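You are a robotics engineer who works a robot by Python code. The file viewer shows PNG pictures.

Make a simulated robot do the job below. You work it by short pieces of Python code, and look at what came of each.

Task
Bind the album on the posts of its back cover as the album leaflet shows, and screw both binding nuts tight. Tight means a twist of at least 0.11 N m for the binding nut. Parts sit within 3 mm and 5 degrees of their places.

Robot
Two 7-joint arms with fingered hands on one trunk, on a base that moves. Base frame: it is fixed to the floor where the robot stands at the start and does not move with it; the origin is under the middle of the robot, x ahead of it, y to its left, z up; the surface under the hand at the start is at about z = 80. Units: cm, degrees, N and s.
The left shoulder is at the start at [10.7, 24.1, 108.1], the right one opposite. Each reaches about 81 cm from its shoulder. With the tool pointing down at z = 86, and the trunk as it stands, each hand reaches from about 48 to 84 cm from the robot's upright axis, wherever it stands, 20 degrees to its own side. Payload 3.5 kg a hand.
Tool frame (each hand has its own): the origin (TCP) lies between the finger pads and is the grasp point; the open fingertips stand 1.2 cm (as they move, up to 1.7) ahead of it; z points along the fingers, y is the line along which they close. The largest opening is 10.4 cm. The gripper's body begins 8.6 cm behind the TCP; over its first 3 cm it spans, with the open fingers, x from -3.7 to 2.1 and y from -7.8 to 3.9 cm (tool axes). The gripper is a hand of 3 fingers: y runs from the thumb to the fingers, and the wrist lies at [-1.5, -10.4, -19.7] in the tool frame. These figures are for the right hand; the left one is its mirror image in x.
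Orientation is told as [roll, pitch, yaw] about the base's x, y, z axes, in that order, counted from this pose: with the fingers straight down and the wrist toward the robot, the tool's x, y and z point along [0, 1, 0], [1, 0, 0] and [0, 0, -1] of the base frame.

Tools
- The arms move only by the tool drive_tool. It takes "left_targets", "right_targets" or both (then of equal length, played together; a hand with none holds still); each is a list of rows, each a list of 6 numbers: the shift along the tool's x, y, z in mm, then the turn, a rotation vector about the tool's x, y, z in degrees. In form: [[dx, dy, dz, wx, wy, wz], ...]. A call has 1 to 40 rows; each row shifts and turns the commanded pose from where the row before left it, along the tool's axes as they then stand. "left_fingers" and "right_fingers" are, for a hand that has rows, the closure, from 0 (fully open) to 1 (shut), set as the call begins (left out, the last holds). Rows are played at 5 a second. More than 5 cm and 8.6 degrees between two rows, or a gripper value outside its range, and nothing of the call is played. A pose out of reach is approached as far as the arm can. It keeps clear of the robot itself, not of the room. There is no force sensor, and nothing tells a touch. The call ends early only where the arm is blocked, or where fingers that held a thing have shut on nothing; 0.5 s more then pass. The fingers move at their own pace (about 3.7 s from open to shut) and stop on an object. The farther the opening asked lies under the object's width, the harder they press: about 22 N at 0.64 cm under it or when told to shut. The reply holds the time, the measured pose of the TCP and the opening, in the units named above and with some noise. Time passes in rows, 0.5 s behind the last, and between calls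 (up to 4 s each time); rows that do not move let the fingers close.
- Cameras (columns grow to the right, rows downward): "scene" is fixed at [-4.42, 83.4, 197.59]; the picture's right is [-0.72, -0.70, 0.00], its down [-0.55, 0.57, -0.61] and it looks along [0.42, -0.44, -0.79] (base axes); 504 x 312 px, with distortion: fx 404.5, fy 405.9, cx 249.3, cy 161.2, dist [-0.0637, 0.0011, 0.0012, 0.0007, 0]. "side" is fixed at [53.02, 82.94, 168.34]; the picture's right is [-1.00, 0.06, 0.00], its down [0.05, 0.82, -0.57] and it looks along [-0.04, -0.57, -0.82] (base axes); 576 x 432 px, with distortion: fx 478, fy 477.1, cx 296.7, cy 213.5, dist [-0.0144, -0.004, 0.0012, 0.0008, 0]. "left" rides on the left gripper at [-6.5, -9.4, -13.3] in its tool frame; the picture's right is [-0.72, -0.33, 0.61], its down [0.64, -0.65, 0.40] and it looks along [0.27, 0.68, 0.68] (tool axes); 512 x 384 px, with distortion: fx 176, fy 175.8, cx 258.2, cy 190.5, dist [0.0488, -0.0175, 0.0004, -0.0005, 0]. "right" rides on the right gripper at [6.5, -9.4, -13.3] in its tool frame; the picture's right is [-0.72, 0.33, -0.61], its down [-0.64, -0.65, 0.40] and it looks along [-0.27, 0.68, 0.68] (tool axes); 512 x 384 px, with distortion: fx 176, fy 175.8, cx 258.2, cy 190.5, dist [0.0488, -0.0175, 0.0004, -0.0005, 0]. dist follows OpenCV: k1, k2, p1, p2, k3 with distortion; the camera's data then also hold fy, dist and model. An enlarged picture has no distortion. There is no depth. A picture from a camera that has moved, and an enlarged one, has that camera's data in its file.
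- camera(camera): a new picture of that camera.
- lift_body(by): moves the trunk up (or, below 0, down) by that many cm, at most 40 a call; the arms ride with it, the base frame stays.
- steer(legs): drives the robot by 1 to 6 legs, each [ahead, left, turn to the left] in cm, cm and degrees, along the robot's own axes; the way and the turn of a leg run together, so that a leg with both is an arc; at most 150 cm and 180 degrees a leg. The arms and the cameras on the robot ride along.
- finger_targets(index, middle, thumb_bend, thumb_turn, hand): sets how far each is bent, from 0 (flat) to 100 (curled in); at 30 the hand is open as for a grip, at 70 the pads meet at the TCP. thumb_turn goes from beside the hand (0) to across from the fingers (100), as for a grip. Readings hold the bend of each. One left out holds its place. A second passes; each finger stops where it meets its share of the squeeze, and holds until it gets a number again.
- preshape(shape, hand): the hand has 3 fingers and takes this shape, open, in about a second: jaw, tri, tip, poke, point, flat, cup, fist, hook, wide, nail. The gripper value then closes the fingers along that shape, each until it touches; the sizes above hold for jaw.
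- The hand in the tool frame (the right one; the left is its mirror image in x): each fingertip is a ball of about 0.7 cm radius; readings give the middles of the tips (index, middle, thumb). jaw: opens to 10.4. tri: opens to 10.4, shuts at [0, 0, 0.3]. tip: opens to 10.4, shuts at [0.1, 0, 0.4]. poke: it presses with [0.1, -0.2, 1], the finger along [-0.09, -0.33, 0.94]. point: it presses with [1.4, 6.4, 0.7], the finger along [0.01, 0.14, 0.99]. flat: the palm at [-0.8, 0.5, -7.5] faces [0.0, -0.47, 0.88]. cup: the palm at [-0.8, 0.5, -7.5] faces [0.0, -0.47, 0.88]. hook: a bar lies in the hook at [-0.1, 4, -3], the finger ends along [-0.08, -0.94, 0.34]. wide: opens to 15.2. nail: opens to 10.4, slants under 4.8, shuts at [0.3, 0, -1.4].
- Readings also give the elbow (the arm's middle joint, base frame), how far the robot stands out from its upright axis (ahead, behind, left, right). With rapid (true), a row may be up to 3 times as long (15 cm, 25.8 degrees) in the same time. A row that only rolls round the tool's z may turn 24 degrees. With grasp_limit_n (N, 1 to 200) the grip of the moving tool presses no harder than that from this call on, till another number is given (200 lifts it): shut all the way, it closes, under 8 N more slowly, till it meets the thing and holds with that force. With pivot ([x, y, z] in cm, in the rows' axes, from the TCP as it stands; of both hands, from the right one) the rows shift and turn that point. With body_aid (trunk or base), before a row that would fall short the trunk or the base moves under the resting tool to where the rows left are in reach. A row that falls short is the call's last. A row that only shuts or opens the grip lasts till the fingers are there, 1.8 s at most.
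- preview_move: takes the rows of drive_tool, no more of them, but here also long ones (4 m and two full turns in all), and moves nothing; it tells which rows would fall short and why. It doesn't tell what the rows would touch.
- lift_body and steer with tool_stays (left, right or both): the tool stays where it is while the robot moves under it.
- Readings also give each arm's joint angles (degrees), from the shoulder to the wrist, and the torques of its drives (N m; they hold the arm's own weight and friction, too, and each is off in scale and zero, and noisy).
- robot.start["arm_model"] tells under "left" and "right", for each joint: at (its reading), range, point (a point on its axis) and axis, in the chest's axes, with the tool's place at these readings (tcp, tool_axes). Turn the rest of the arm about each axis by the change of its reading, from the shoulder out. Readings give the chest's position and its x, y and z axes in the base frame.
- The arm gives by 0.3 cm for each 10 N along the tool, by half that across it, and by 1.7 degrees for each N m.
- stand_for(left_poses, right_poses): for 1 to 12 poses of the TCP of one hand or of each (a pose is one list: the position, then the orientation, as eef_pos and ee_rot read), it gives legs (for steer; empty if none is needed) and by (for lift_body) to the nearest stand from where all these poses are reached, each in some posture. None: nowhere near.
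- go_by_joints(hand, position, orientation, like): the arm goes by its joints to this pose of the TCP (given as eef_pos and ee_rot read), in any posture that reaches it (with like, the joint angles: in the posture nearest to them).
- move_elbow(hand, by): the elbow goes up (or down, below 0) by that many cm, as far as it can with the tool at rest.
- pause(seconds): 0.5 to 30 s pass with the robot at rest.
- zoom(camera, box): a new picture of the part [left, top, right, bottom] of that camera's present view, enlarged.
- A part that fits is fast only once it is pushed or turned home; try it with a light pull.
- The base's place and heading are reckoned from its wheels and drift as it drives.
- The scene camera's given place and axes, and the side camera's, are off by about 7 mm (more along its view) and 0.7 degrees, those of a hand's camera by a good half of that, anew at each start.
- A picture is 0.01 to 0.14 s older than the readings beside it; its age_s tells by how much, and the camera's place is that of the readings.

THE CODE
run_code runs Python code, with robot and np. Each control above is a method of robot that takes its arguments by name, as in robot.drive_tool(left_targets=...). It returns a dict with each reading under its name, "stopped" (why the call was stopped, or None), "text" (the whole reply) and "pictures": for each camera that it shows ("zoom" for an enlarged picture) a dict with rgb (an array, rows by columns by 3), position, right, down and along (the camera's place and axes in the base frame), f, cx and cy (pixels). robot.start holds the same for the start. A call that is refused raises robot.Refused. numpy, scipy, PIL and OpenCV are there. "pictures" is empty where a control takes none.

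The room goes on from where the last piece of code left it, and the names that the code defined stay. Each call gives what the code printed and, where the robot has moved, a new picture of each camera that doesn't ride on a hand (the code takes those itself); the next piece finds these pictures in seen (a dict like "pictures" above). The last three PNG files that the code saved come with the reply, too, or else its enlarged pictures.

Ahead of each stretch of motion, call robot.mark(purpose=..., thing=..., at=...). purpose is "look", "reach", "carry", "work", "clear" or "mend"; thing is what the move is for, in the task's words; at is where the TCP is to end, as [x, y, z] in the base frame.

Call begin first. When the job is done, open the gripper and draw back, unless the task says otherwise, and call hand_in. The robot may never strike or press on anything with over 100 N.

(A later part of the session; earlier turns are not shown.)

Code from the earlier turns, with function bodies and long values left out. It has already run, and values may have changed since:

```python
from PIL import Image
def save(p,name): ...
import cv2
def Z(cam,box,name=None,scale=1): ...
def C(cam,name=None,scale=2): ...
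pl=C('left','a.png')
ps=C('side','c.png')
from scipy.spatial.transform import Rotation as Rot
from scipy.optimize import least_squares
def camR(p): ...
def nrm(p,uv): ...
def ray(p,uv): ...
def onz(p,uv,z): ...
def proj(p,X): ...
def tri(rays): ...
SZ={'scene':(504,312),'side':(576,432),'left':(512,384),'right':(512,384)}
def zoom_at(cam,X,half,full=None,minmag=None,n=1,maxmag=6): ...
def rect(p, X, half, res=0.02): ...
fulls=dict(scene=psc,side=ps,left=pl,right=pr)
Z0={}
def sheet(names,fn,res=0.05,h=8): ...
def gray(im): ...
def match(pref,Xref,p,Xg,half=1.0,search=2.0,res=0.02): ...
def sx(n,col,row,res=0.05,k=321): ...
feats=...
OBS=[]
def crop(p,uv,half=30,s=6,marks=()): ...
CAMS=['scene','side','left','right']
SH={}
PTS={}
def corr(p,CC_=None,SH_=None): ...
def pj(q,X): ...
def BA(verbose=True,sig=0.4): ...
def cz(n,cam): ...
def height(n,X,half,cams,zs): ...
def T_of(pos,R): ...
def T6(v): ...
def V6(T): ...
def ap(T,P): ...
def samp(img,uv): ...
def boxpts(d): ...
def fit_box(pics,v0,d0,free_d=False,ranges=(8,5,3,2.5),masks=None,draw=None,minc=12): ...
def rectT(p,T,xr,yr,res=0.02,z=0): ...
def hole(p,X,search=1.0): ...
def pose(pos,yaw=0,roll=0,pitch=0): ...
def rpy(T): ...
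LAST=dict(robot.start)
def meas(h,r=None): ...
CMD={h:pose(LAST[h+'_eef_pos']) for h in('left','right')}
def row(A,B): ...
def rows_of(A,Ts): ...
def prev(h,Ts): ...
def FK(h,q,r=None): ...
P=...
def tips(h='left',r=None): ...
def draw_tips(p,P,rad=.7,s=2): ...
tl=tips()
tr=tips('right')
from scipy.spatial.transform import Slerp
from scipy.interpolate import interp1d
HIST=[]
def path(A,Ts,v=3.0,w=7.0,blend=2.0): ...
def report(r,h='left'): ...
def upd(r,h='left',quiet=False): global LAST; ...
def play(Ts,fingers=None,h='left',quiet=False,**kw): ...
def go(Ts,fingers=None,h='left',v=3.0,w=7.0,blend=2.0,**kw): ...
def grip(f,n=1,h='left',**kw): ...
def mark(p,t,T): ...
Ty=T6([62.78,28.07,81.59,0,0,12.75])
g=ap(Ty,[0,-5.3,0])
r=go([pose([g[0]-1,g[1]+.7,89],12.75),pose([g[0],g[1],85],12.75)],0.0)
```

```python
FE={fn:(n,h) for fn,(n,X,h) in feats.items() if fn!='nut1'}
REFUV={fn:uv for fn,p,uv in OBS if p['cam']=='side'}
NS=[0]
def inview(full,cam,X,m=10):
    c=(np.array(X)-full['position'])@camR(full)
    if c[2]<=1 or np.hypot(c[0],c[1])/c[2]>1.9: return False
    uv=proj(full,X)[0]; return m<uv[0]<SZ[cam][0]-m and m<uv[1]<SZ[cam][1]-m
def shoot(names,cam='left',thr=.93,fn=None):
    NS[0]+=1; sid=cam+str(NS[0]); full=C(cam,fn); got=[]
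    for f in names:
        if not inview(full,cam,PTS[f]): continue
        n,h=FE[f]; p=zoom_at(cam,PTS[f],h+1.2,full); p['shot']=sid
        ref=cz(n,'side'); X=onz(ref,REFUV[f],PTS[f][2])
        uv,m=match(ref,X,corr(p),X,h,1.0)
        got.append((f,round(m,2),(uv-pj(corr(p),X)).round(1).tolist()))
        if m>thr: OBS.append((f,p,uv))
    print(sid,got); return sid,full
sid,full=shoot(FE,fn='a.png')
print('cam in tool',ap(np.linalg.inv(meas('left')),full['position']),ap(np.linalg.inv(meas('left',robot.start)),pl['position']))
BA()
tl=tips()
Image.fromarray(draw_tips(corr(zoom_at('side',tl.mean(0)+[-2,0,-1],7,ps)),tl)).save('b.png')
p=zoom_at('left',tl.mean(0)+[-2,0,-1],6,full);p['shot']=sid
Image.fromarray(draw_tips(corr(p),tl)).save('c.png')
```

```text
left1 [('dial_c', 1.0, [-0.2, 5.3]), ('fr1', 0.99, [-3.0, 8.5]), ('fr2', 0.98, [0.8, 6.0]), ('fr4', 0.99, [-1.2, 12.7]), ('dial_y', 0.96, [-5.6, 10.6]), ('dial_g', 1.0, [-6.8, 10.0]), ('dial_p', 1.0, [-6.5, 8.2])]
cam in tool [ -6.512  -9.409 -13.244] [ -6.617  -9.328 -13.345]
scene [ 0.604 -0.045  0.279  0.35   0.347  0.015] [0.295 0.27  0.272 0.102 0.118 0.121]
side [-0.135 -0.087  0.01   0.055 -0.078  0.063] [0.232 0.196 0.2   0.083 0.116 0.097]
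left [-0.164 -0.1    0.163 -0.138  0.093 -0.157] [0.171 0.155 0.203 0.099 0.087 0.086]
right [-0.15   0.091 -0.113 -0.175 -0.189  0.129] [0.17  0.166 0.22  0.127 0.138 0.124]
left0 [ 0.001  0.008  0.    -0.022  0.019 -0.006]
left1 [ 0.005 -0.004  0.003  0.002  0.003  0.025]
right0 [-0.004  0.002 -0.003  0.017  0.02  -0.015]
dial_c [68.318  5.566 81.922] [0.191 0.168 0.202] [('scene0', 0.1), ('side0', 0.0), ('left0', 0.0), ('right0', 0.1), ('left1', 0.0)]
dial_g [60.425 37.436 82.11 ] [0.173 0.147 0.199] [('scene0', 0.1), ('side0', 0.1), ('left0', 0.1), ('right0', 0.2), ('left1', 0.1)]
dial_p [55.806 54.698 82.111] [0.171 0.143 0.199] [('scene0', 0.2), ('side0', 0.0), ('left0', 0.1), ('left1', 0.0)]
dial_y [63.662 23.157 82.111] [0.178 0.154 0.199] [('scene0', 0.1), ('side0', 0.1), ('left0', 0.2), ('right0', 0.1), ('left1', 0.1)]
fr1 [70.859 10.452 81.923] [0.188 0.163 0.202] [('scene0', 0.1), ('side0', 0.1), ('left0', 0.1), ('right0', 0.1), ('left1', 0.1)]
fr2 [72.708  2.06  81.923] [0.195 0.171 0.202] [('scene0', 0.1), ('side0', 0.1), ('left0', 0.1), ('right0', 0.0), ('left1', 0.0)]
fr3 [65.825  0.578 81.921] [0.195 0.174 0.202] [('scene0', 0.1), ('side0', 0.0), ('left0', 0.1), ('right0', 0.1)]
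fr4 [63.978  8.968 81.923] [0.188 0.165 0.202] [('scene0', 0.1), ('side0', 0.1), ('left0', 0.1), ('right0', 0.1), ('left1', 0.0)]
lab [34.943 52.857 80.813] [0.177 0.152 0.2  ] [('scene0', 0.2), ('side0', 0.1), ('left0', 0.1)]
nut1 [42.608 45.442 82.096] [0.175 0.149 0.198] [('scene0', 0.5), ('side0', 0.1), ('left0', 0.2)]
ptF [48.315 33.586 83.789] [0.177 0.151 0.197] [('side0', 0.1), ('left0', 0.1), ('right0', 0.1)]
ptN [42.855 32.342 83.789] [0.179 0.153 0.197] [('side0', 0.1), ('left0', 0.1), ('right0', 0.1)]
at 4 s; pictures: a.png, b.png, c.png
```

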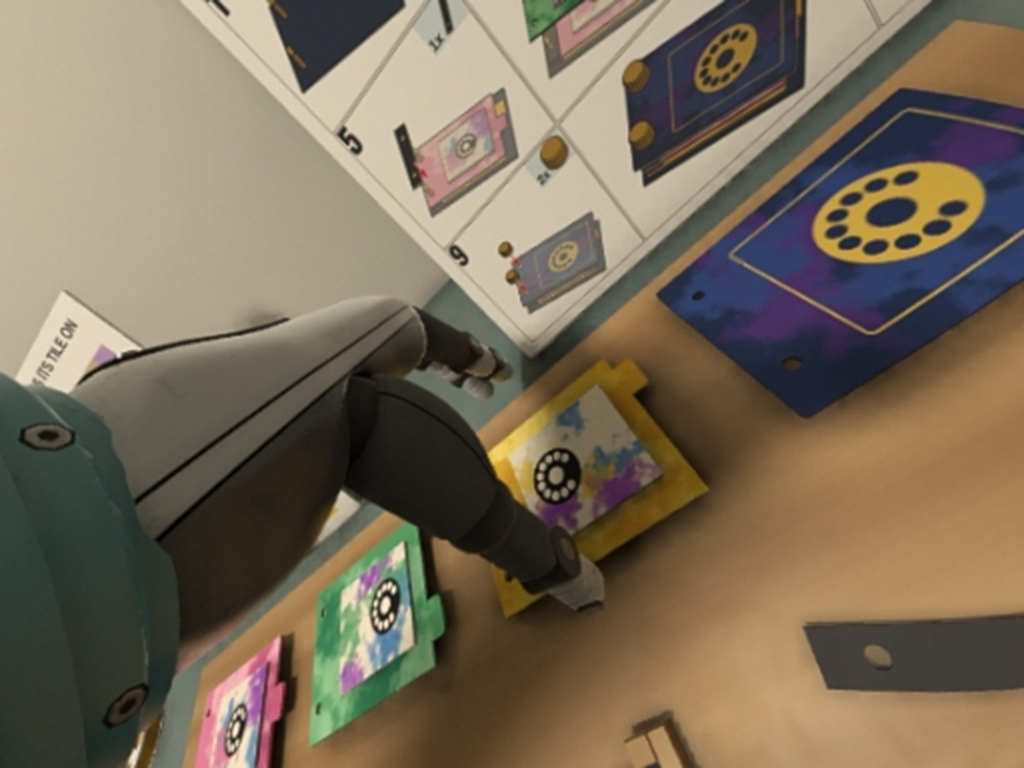

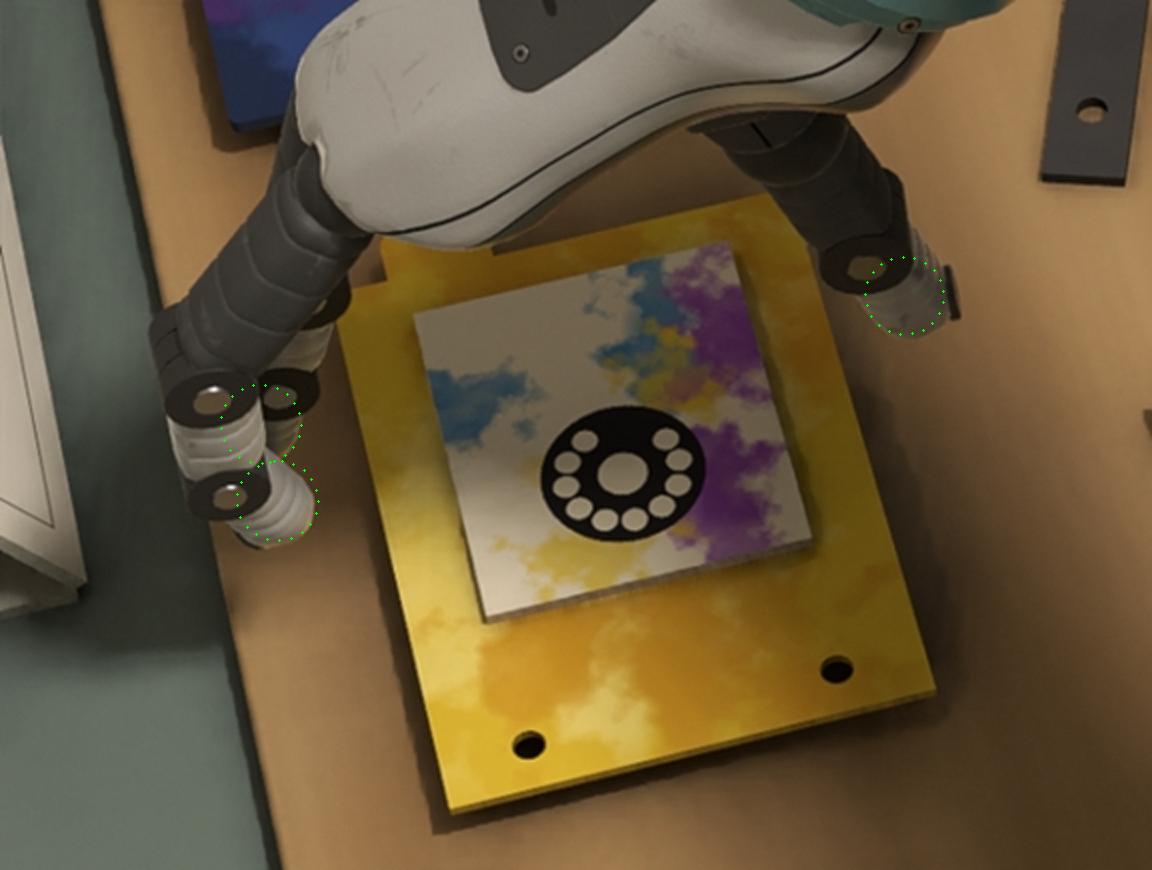

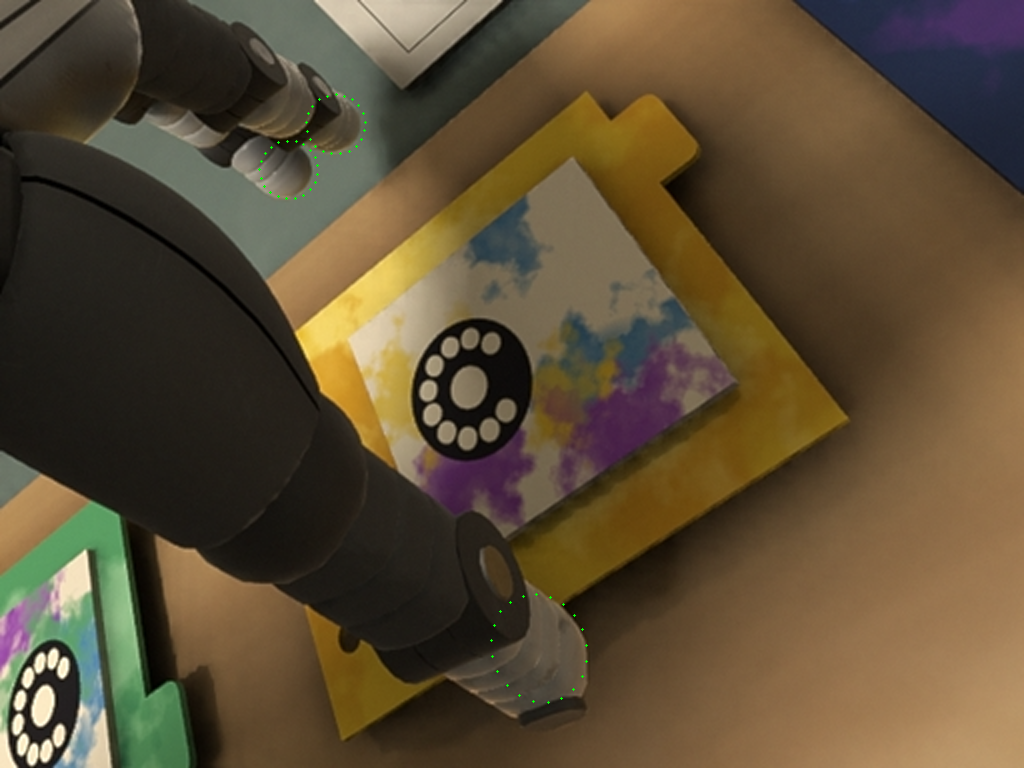

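```python
HOL={'yellow':[(65.3,28.7),(59.85,27.45)],'green':[(61.55,45.3),(56.1,44.05)],'pink':[(57.2,61.4),(51.7,60.2)],'cover':[(69.6,12.75),(64.15,11.55)]}
for n,hs in HOL.items():
    z=PTS['dial_c'][2] if n=='cover' else PTS['dial_y'][2]-.3
    for nm,h in zip('FN',hs):
        for cam in CAMS:
            if (n,cam) in Z0:
                q=cz(n,cam); X,rad=hole(q,[*h,z],.6); OBS.append((n+nm,Z0[n,cam],pj(q,X)))
BA(False)
def frame(n):
    a,b=PTS[n+'F'],PTS[n+'N']; return T6([*((a+b)/2),0,0,np.degrees(np.arctan2(*(a-b)[1::-1]))])
for n in list(HOL)+['pt']: print(n,V6(frame(n)),np.linalg.norm(PTS[n+'F']-PTS[n+'N']))
print(PTS['lab'])
CAMT=T_of([-6.54,-9.39,-13.29],np.eye(3))
Rc=Rot.from_matrix([pose([0,0,0])[:3,:3].T@camR(pl),CMD['left'][:3,:3].T@camR(full)]); print(Rc.as_rotvec(degrees=True)); CAMT[:3,:3]=Rc.mean().as_matrix()
def tcp_cam(full=None):
    full=full or C('left'); return T_of(full['position'],camR(full))@np.linalg.inv(CAMT)
print(tcp_cam(pl)[:3,3],tcp_cam(full)[:3,3])
off=tcp_cam(full)[:3,3]-CMD['left'][:3,3]; CMD['left'][:3,3]+=off
Ty=frame('yellow'); g=ap(Ty,[0,-5.3,0]); G=pose([g[0],g[1],g[2]+.42],12.75)
r=go(G,v=1.5)
r=grip(1,3,grasp_limit_n=8)
print(tcp_cam()[:3,3])
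tl=tips()
Image.fromarray(draw_tips(corr(zoom_at('side',tl.mean(0)+[-2,0,0],7,ps)),tl)).save('b.png')
p=zoom_at('left',tl.mean(0)+[-2,0,0],6)
Image.fromarray(draw_tips(corr(p),tl)).save('c.png')
```

```text
yellow [62.571 28.115 81.816  0.     0.    12.747] 5.597325503985046
green [58.841 44.693 81.802  0.     0.    12.76 ] 5.595130898010917
pink [54.466 60.809 81.819  0.     0.    12.708] 5.596500761157977
cover [66.878 12.165 81.925  0.     0.    12.684] 5.604334762240163
pt [45.593 32.973 83.795  0.     0.    12.834] 5.59997662402934
[34.95  52.864 80.818]
[[ -38.885  -47.872 -134.466]
 [ -38.87   -47.708 -134.535]]
[ 31.457  47.185 103.38 ] [63.987 22.852 85.14 ]
t 5.1 stopped None | pos [63.93, 22.8, 82.15] rot [0.0, 0.1, 12.8] | cmd [63.74  22.946 82.236] [ 0.    0.   12.75] | gap 10.38 bend [30.0, 30.0, 30.0, 97.0]
  tips [[-0.55, 5.8, 0.34], [1.11, 5.81, 0.42], [0.04, -5.83, 0.26]] q [-58.3, 144.1, 52.2, 95.8, 60.4, -53.2, 88.3] tq [14.82, 0.74, 5.89, -2.1, -0.5, 0.09, 0.05] chest [8.8, 0.02, 108.8]
t 7.0 stopped None | pos [63.99, 22.82, 82.6] rot [-0.1, 0.1, 12.8] | cmd [63.74  22.946 82.236] [ 0.    0.   12.75] | gap 7.51 bend [41.0, 40.0, 42.0, 99.0]
  tips [[-0.55, 4.5, 0.42], [1.11, 4.6, 0.36], [0.0, -4.28, 0.3]] q [-58.0, 144.1, 52.4, 95.6, 60.9, -53.2, 87.8] tq [11.01, 1.3, 4.1, -0.98, 0.11, -0.08, 0.0] chest [8.77, 0.01, 108.8]
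[63.937 22.694 82.576]
at 7 s; pictures: scene, side, b.png, c.png
```

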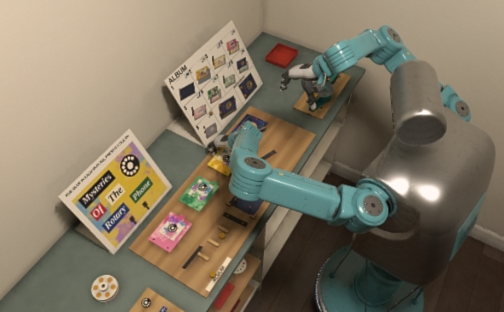

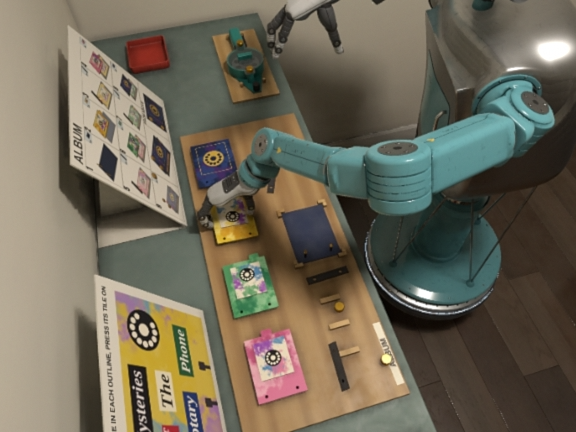

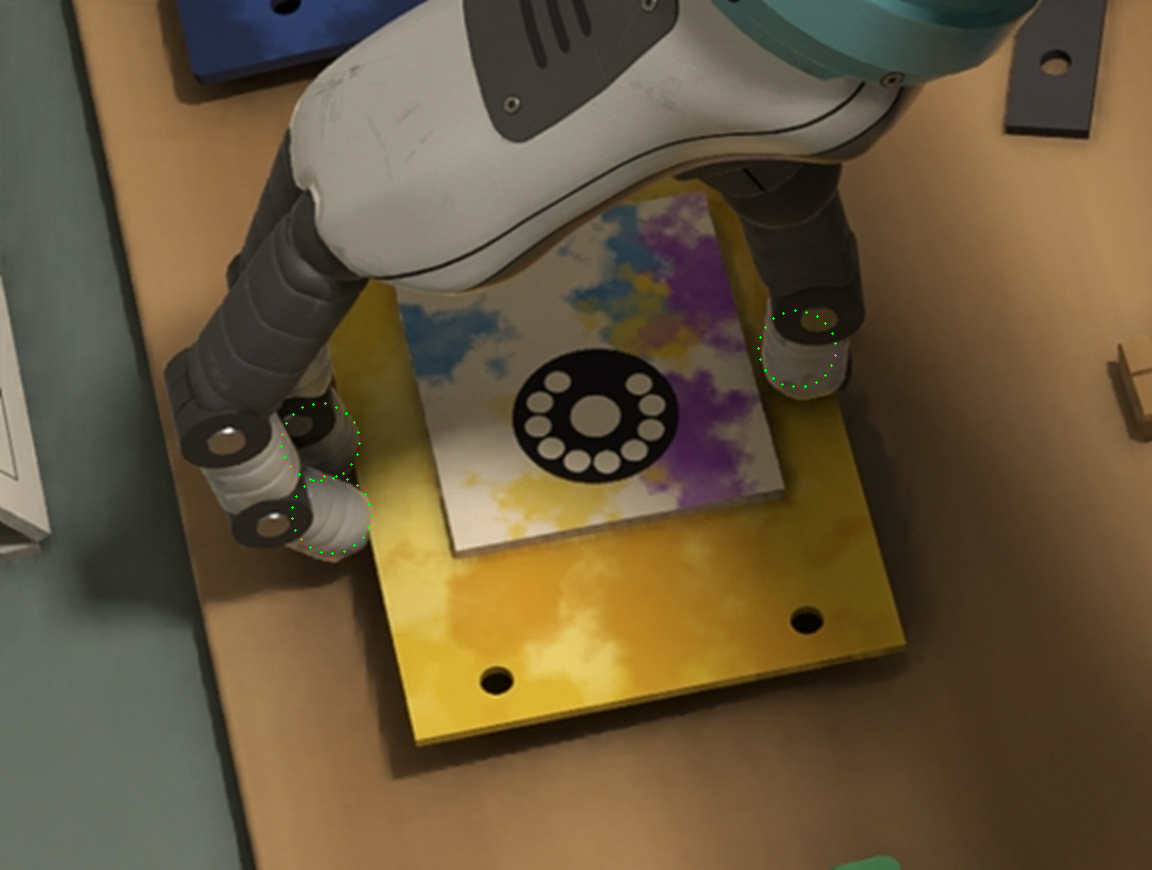

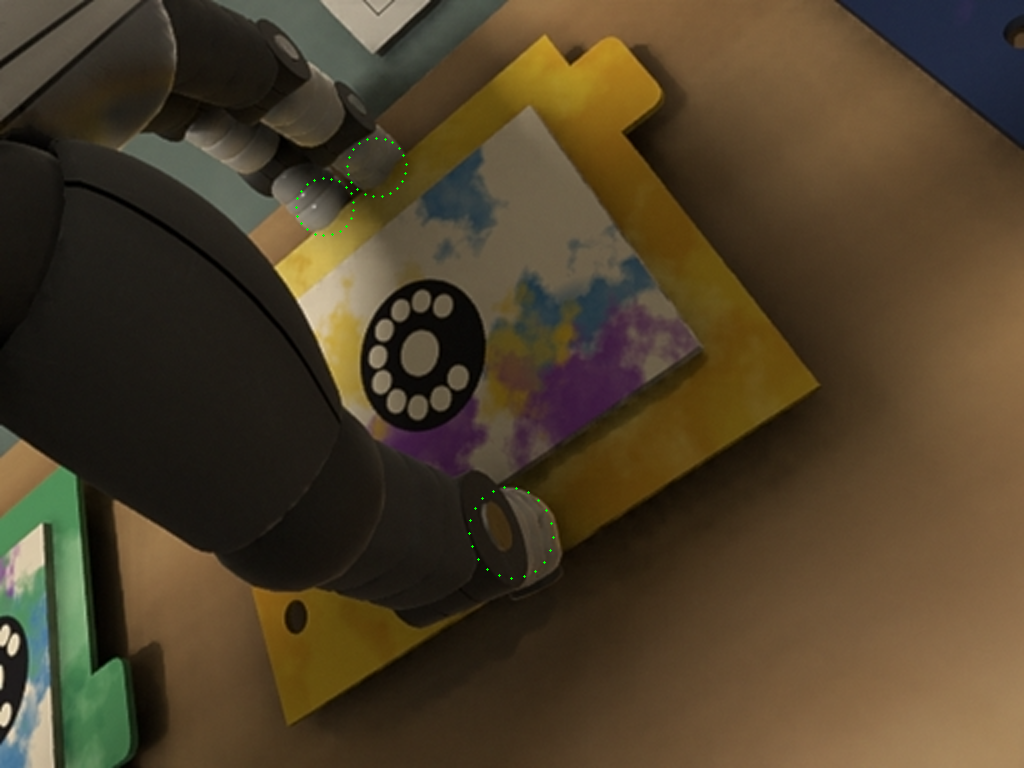

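```python
TPL={}
def make_tpl(n):
    T=frame(n); ref=cz(n,'side'); pts=[]
    res=.02
    if n=='cover':
        cen=[(x,y,0) for x in np.arange(-3.6,3.7,1.8) for y in np.arange(-10.8,.1,1.8)]
    else:
        cen=[(x,y,.3) for x in (-2,-.7,.7,2) for y in (-3.5,-5.1,-6.8,-8.5)]+[(x,y,0) for x in(-2.8,-1,1,2.8) for y in (-1.2,)]+[(x,0,0) for x in (-2.8,0,2.8)]
    TPL[n]=[(np.array(c),rectT(ref,T,(c[0]-.8,c[0]+.8),(c[1]-.8,c[1]+.8),res,c[2])) for c in cen]
for n in HOL: make_tpl(n)
def hp(im):
    im=np.log(im.astype(np.float32)+12); return cv2.GaussianBlur(im,(0,0),1.5)-cv2.GaussianBlur(im,(0,0),12)
def fit_page(n,pics,v0,searches=(1.0,.3,.15),thr=.8,verbose=True):
    v=np.array(v0,float); res=.02
    for se in searches:
        data=[];T=T6(v)
        for k,p in enumerate(pics):
            for c,tp in TPL[n]:
                I=rectT(p,T,(c[0]-.8-se,c[0]+.8+se),(c[1]-.8-se,c[1]+.8+se),res,c[2]); a=hp(tp)[6:-6,6:-6]
                if a.std()<.02: continue
                R=cv2.matchTemplate(hp(I)[6:-6,6:-6],a,cv2.TM_CCOEFF_NORMED); _,m,_,(cc,r)=cv2.minMaxLoc(R)
                if m<thr-(.1 if se>.5 else 0) or not(0<r<R.shape[0]-1 and 0<cc<R.shape[1]-1): continue
                sub=lambda a,b,c:0.5*(a-c)/(a-2*b+c); nn=(R.shape[0]-1)/2
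                d=np.array([-(r+sub(*R[r-1:r+2,cc])-nn)*res,-(cc+sub(*R[r,cc-1:cc+2])-nn)*res,0])
                data.append((k,c,pj(p,ap(T,c+d))))
        s=least_squares(lambda x:np.concatenate([pj(pics[k],ap(T6(x),c))-uv for k,c,uv in data]),v,loss='cauchy',f_scale=.5 if se<.5 else 3); v=s.x
    if verbose: print(n,'pose',v,'n',[sum(d[0]==k for d in data) for k in range(len(pics))],'med res',np.median(abs(s.fun)).round(2))
    return v
def locate(cam,names,thr=.93,verbose=True,fn=None):
    # pose of a hand camera from the features that lie still
    NS[0]+=1; sid=cam+str(NS[0]); full=C(cam,fn); full['cam']=cam; full['shot']=sid; ob=[]
    for f in names:
        if not inview(full,cam,PTS[f]): continue
        n,h=FE[f]; p=zoom_at(cam,PTS[f],h+1.2,full); p['shot']=sid
        ref=cz(n,'side'); X=onz(ref,REFUV[f],PTS[f][2]); uv,m=match(ref,X,corr(p),X,h,1.0)
        if m>thr: ob.append((f,p,uv))
    s=least_squares(lambda x:np.concatenate([(pj(corr(p,None,{sid:x}),PTS[f])-uv)/.3 for f,p,uv in ob]+[x/np.array([.1,.1,.1,.15,.15,.15])]),np.zeros(6),loss='soft_l1',f_scale=2)
    SH[sid]=s.x
    if verbose: print(sid,'shift',s.x,[(f,round(float(np.linalg.norm(pj(corr(p),PTS[f])-uv)),1)) for f,p,uv in ob])
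    full['ob']=ob
    return full
def zc(cam,X,half,full=None,n=2):
    full=full or fulls[cam]
    p=zoom_at(cam,X,half,full,n=n); p['shot']=full.get('shot',cam+'0'); return corr(p)
STAT=[f for f in FE if f!='dial_y']
fl=locate('left',STAT); fr=locate('right',STAT)
pics=[zc('side',g,7),zc('left',g,6,fl),zc('right',g,7,fr),zc('scene',g,7)]
vy=fit_page('yellow',pics,V6(Ty)); print(V6(Ty))
Image.fromarray(draw_tips(pics[2],tl)).save('a.png');Image.fromarray(draw_tips(pics[3],tl)).save('b.png')
Image.fromarray(np.hstack([draw_tips(zc('left',X,1.5,fl),tl,s=1.5) for X in (tl[:2].mean(0),tl[2])])).save('c.png')
```

```text
left2 shift [-0.034  0.148 -0.035 -0.02  -0.054  0.074] [('dial_c', 0.1), ('fr1', 0.2), ('fr2', 0.1), ('fr4', 0.1), ('dial_g', 0.2), ('dial_p', 0.1)]
right3 shift [ 0.003 -0.001  0.004 -0.002  0.045  0.018] [('dial_c', 0.2), ('fr1', 0.1), ('fr2', 0.1), ('fr3', 0.1), ('fr4', 0.3)]
yellow pose [62.461 28.044 81.999  0.002 -4.555 12.248] n [20, 13, 1, 14] med res 0.09
[62.571 28.115 81.816  0.     0.    12.747]
at 7 s; pictures: a.png, b.png, c.png
```

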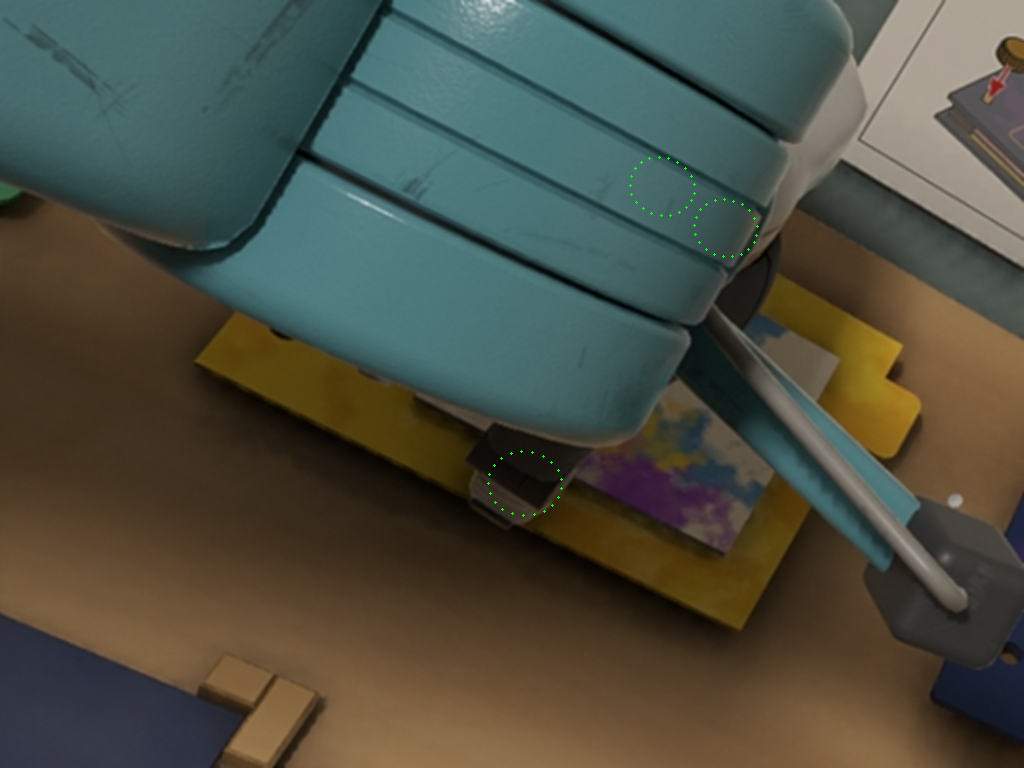

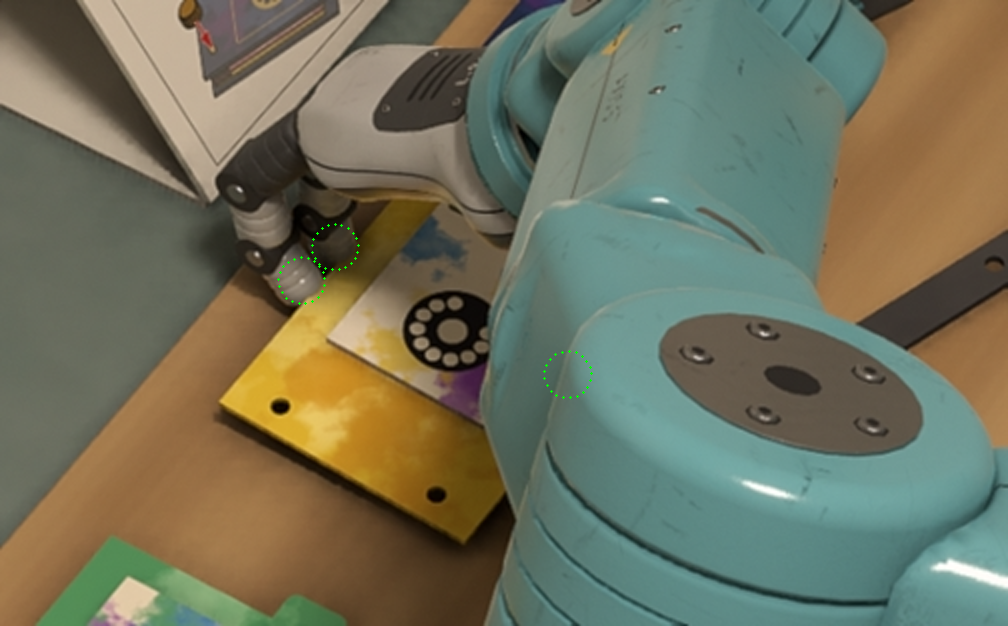

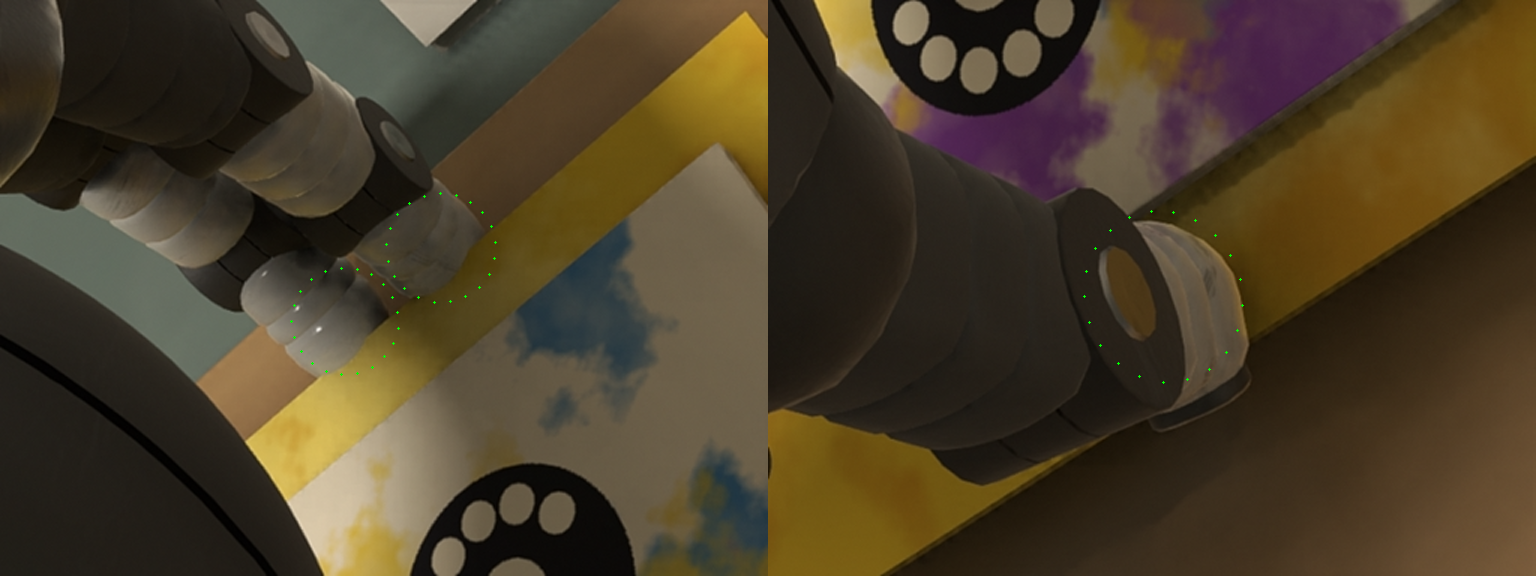

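```python
def sh(T,d): T=T.copy();T[:3,3]+=np.array(d,float);return T
def tcp_true(full):
    T=tcp_cam(full); s=SH[full['shot']]; q=corr(full,None,{}); piv=q['position']+q['along']*17
    Q=Rot.from_rotvec(np.radians(s[3:])).as_matrix(); return T_of(piv+Q@(T[:3,3]-piv)+s[:3],Q@T[:3,:3])
def show(T,n=''): print(n,T[:3,3],rpy(T))
show(tcp_true(fl))
mark('mend','yellow page',sh(G,[0,0,-.3]))
r=play([sh(G,[0,0,.7])]*3,0.0)
fl=locate('left',STAT); show(tcp_true(fl),'true')
pics=[zc('side',g,7),zc('left',g,6,fl),zc('scene',g,7)]
vy=fit_page('yellow',pics,V6(Ty))
```

```text
[63.903 22.838 82.538] [-0.083 -0.061 12.779]
t 8.0 stopped None | pos [63.68, 22.84, 82.98] rot [0.0, 0.1, 12.8] | cmd [63.74  22.946 82.936] [ 0.    0.   12.75] | gap 9.44 bend [32.0, 31.0, 35.0, 98.0]
  tips [[-0.72, 5.87, 0.33], [1.12, 5.82, 0.4], [0.01, -5.71, 0.26]] q [-57.4, 143.8, 52.4, 96.2, 61.2, -53.6, 87.7] tq [14.22, 1.1, 6.0, -2.05, -0.44, 0.09, 0.09] chest [8.79, 0.02, 108.8]
left4 shift [ 0.007  0.059 -0.001 -0.078  0.013  0.093] [('dial_c', 0.3), ('fr1', 0.3), ('fr2', 0.2), ('fr4', 0.1), ('dial_g', 0.2), ('dial_p', 0.1)]
true [63.747 22.911 82.893] [-0.01  -0.015 12.773]
yellow pose [62.085 28.086 81.825 -0.02  -0.048 12.367] n [20, 14, 13] med res 0.08
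at 8 s; pictures: scene, side, 178_zoom.png, 179_zoom.png, 180_zoom.png
```

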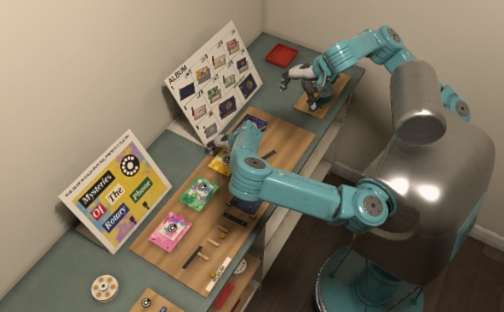

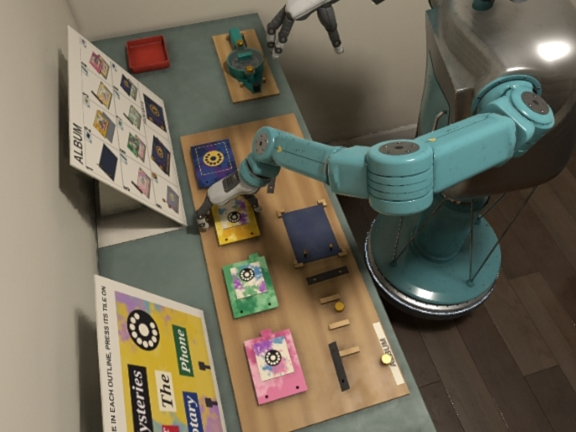

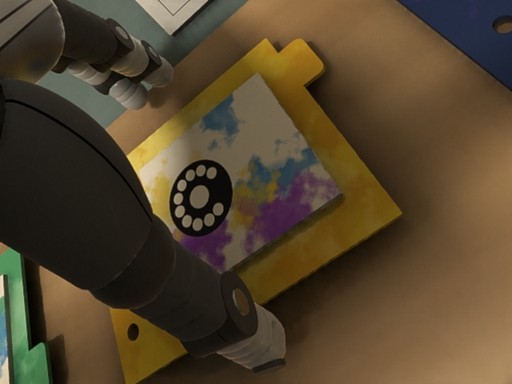

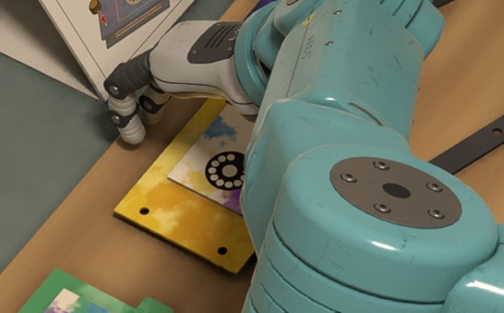

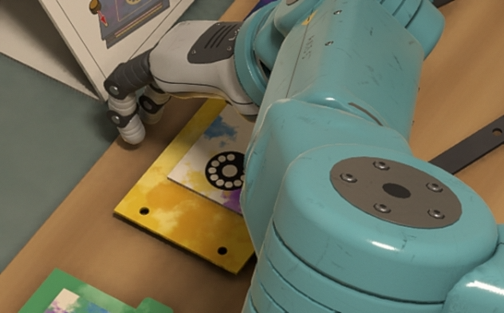

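```python
g=ap(T6(vy),[0,-5.3,0]); G=pose([g[0],g[1],82.02],vy[5],0,-.7)
r=go(G,0.08,v=.8)
fl=locate('left',STAT); Tt=tcp_true(fl); show(Tt,'true')
tl=ap(Tt,np.array(r['left_fingertips'])); print(ap(np.linalg.inv(T6(vy)),tl))
Image.fromarray(draw_tips(zc('side',g,7),tl)).save('a.png')
Image.fromarray(np.hstack([draw_tips(zc('left',X,1.8,fl),tl,s=1.5) for X in (tl[:2].mean(0),tl[2])])).save('c.png')
```

```text
t 9.4 stopped None | pos [63.33, 22.83, 82.03] rot [-0.1, -0.6, 12.4] | cmd [63.22  22.909 82.02 ] [-0.    -0.7   12.367] | gap 9.37 bend [33.0, 33.0, 35.0, 98.0]
  tips [[-0.6, 5.55, 0.42], [1.03, 5.44, 0.41], [-0.02, -5.52, 0.3]] q [-58.2, 143.3, 51.8, 97.9, 58.0, -53.2, 90.2] tq [14.3, 0.22, 5.8, -1.93, -0.43, 0.16, 0.07] chest [8.8, 0.02, 108.8]
left5 shift [ 0.047  0.078  0.048 -0.005 -0.019  0.172] [('dial_c', 0.2), ('fr1', 0.2), ('fr2', 0.4), ('fr4', 0.1), ('dial_g', 0.1), ('dial_p', 0.0)]
true [63.273 22.852 81.997] [-0.163 -0.73  12.266]
[[ 5.594 -5.978 -0.182]
 [ 5.487 -4.348 -0.178]
 [-5.476 -5.378 -0.196]]
at 9 s; pictures: scene, side, a.png, c.png
```

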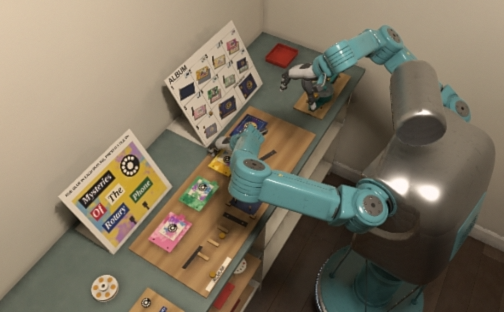

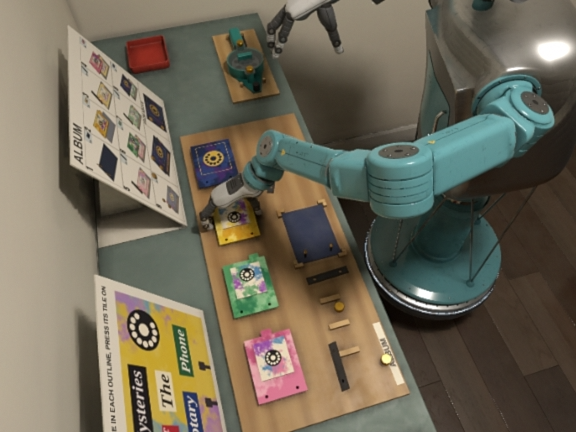

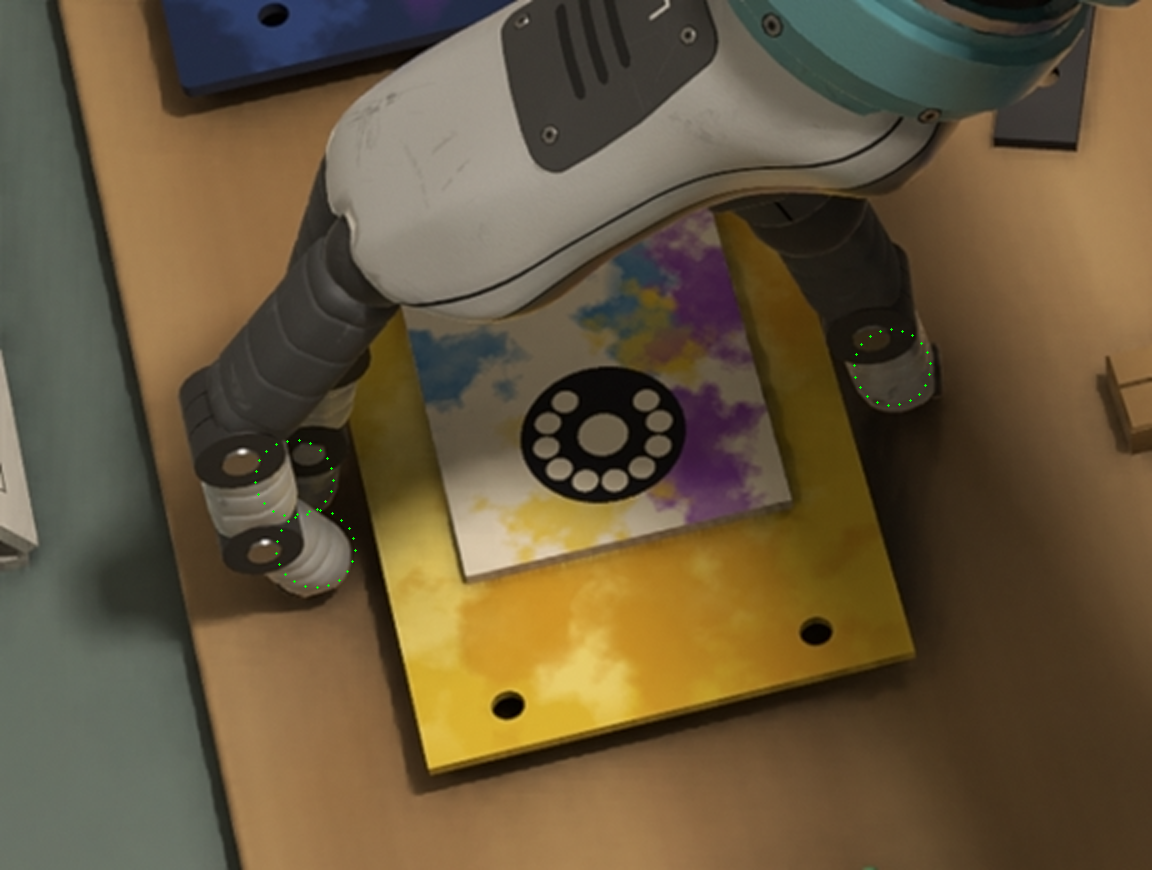

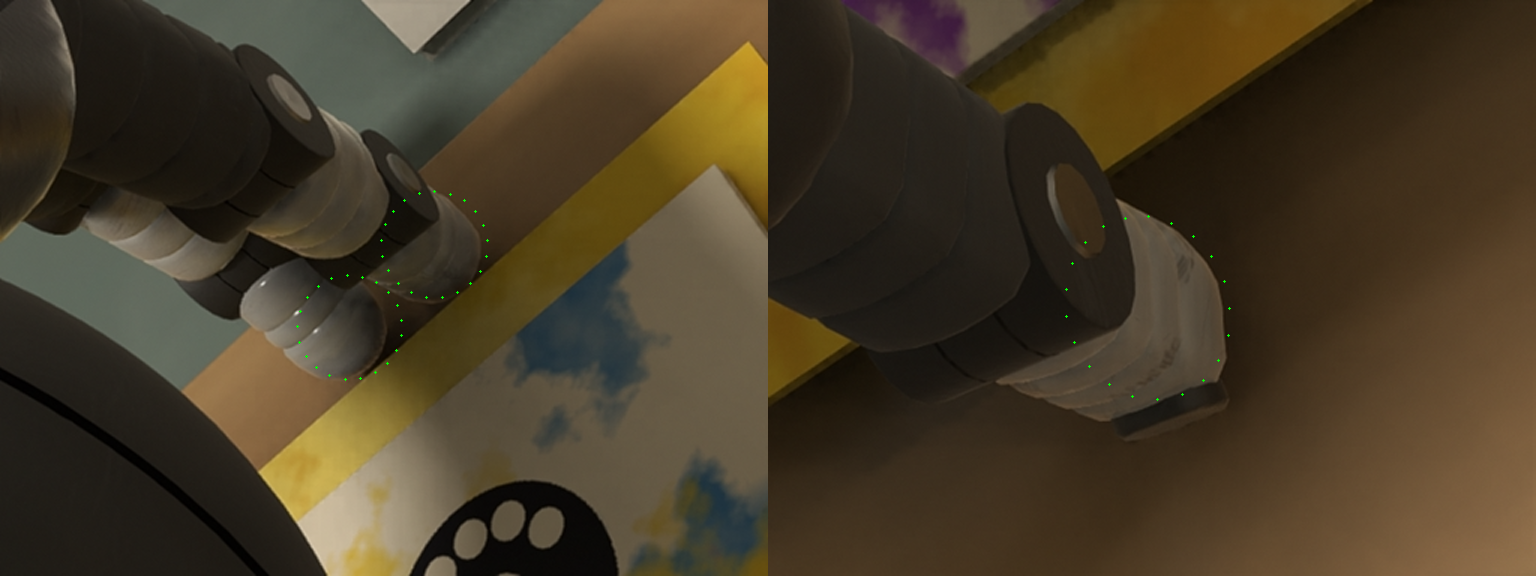

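```python
G=sh(G,[0,0,-.12])
r=play([G])
r=grip(1,1,grasp_limit_n=5)
fl=locate('left',STAT); Tt=tcp_true(fl); show(Tt,'true')
pics=[zc('side',g,7),zc('left',g,6,fl),zc('scene',g,7)]
vy=fit_page('yellow',pics,vy)
tl=ap(Tt,np.array(r['left_fingertips'])); print(ap(np.linalg.inv(T6(vy)),tl))
Image.fromarray(draw_tips(pics[0],tl)).save('a.png')
Image.fromarray(np.hstack([draw_tips(zc('left',X,1.8,fl),tl,s=1.5) for X in (tl[:2].mean(0),tl[2])])).save('c.png')
```

```text
t 9.8 stopped None | pos [63.34, 22.72, 81.91] rot [-0.2, -0.6, 12.4] | cmd [63.22  22.909 81.9  ] [ 0.    -0.7   12.367] | gap 9.37 bend [33.0, 33.0, 35.0, 98.0]
  tips [[-0.6, 5.55, 0.42], [1.03, 5.44, 0.41], [-0.02, -5.52, 0.3]] q [-58.3, 143.3, 51.8, 97.9, 57.9, -53.1, 90.3] tq [14.08, 1.1, 5.52, -2.46, -0.47, 0.1, 0.08] chest [8.79, 0.02, 108.8]
t 11.2 stopped None | pos [63.34, 22.7, 81.95] rot [-0.1, -0.7, 12.4] | cmd [63.22  22.909 81.9  ] [ 0.    -0.7   12.367] | gap 8.37 bend [37.0, 36.0, 40.0, 98.0]
  tips [[-0.6, 4.99, 0.34], [1.17, 5.08, 0.4], [-0.06, -4.88, 0.3]] q [-58.3, 143.3, 51.8, 97.9, 57.8, -53.1, 90.3] tq [14.57, 0.25, 5.54, -1.72, -0.38, 0.0, 0.1] chest [8.78, 0.02, 108.8]
left6 shift [-0.028  0.022  0.089 -0.173 -0.036  0.045] [('dial_c', 0.2), ('fr1', 0.2), ('fr2', 0.3), ('fr4', 0.3), ('dial_g', 0.1), ('dial_p', 0.1)]
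true [63.269 22.85  81.925] [-0.165 -0.722 12.256]
yellow pose [62.253 28.094 81.861 -0.462  0.537 12.392] n [18, 13, 14] med res 0.09
[[ 4.862 -5.951 -0.214]
 [ 4.957 -4.181 -0.263]
 [-5.005 -5.386 -0.388]]
at 11 s; pictures: scene, side, a.png, c.png
```

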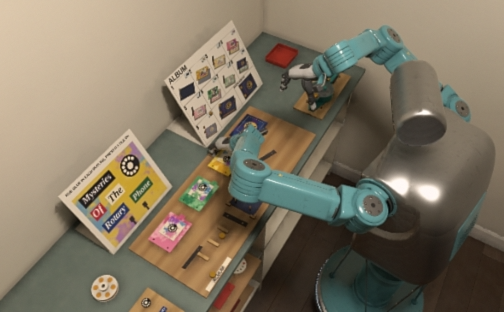

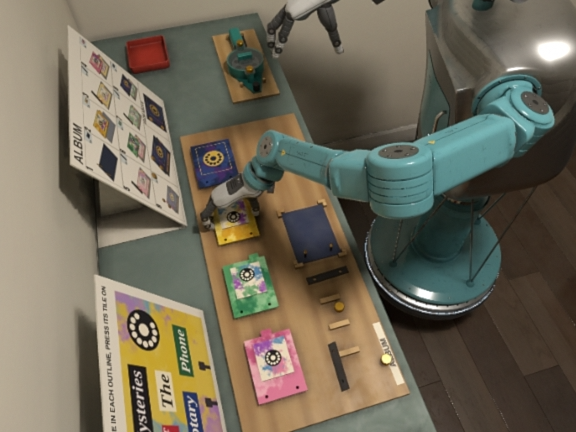

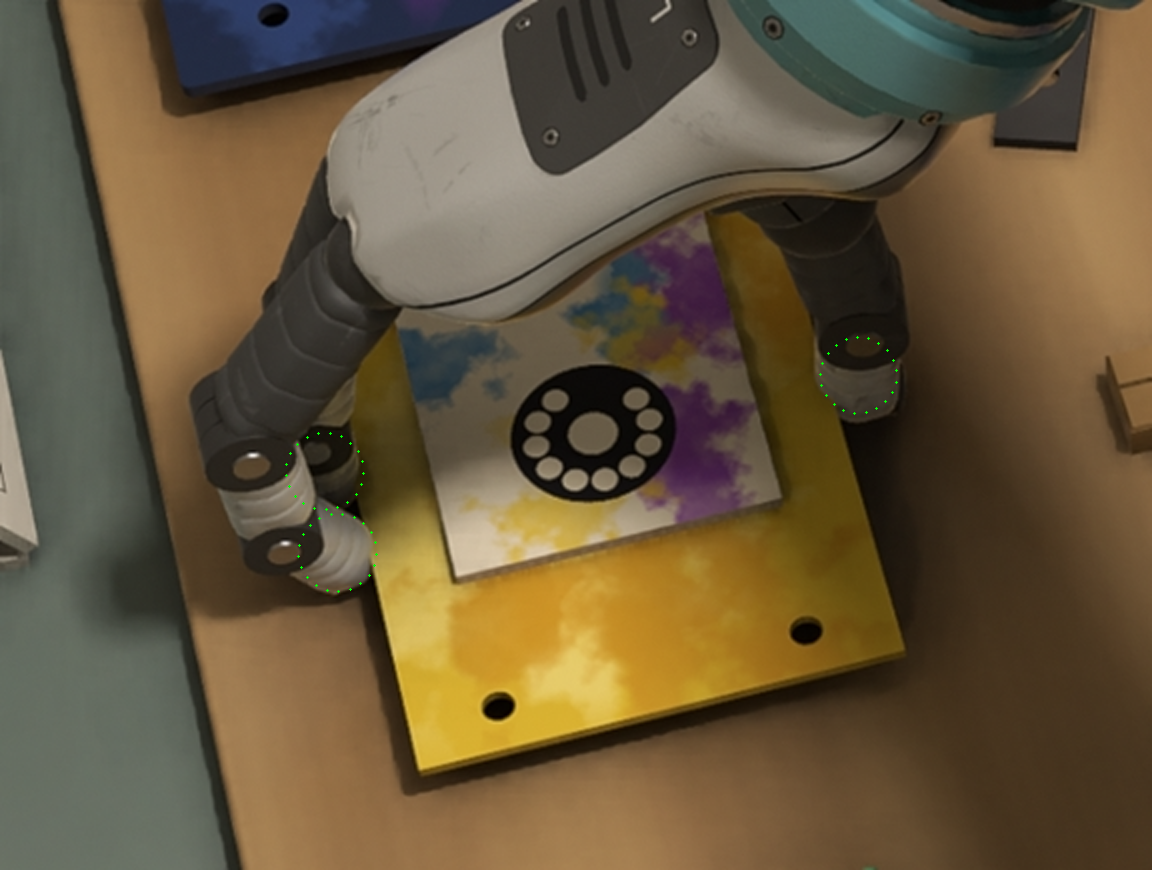

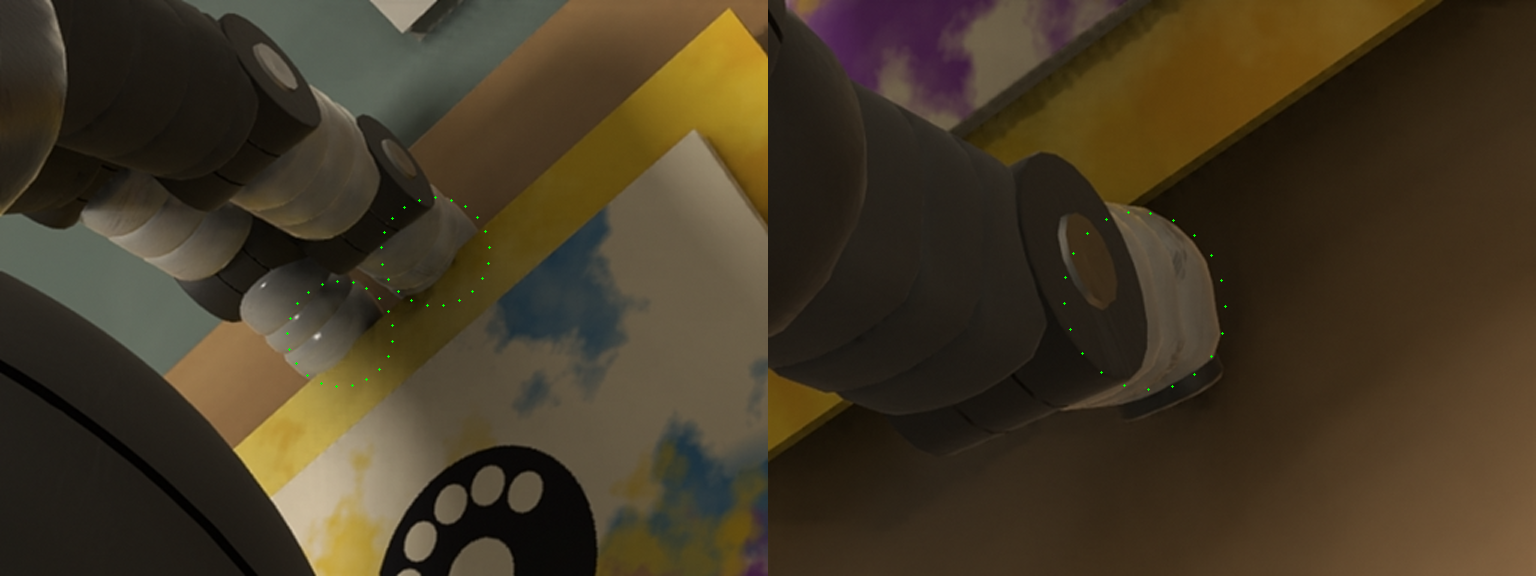

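```python
inv=np.linalg.inv
TP=frame('pt'); ZT=TP[2,3]
def target(ztop): T=TP.copy();T[2,3]=ztop;return T
H=inv(T6(vy))@CMD['left']
E=target(ZT+.65)@H
mark('carry','yellow page',target(82.0)@H)
r=go([sh(G,[0,0,4.2]),sh(E,[0,0,1.6]),E],v=2.2,blend=1.5)
fl=locate('left',STAT); Tt=tcp_true(fl); show(Tt,'true'); fr=locate('right',STAT)
g=E[:3,3]
pics=[zc('side',g+[0,2,0],7),zc('left',g,6,fl),zc('scene',g,7),zc('right',g,7,fr)]
vy=fit_page('yellow',pics,V6(target(ZT+.65))); print(V6(TP))
def quad(pics,fn,P=()):
    ims=[cv2.resize(draw_tips(p,P),(768,int(768*p['rgb'].shape[0]/p['rgb'].shape[1]))) for p in pics]
    ims=[np.pad(i,((0,max(0,582-i.shape[0])),(0,0),(0,0)))[:582] for i in ims]
    if len(ims)%2: ims.append(ims[0]*0)
    Image.fromarray(np.vstack([np.hstack(ims[i:i+2]) for i in range(0,len(ims),2)])).save(fn)
quad(pics,'a.png')
```

```text
t 14.2 stopped None | pos [46.51, 27.72, 84.45] rot [0.7, -1.0, 12.8] | cmd [46.6   27.795 84.44 ] [ 0.462 -1.237 12.8  ] | gap 8.44 bend [37.0, 37.0, 39.0, 98.0]
  tips [[-0.6, 4.99, 0.34], [1.06, 5.01, 0.45], [-0.06, -4.88, 0.3]] q [-45.0, 116.4, 44.5, 139.4, 44.9, -70.4, 98.6] tq [8.52, 3.39, 5.18, -0.76, -0.57, -0.02, 0.05] chest [8.81, 0.02, 108.77]
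left7 shift [ 0.075  0.128 -0.045  0.035  0.078  0.077] [('fr1', 0.1), ('fr4', 0.1)]
true [46.598 27.799 84.402] [ 0.621 -1.113 12.712]
right8 shift [ 0.01  -0.017  0.017  0.044  0.067 -0.041] [('dial_c', 0.2), ('fr1', 0.3), ('fr2', 0.1), ('fr3', 0.1), ('fr4', 0.2), ('dial_g', 0.1)]
yellow pose [45.53  33.023 84.425  0.654  0.411 12.706] n [18, 13, 9, 9] med res 0.15
[45.593 32.973 83.795  0.     0.    12.834]
at 14 s; pictures: scene, side, a.png
```

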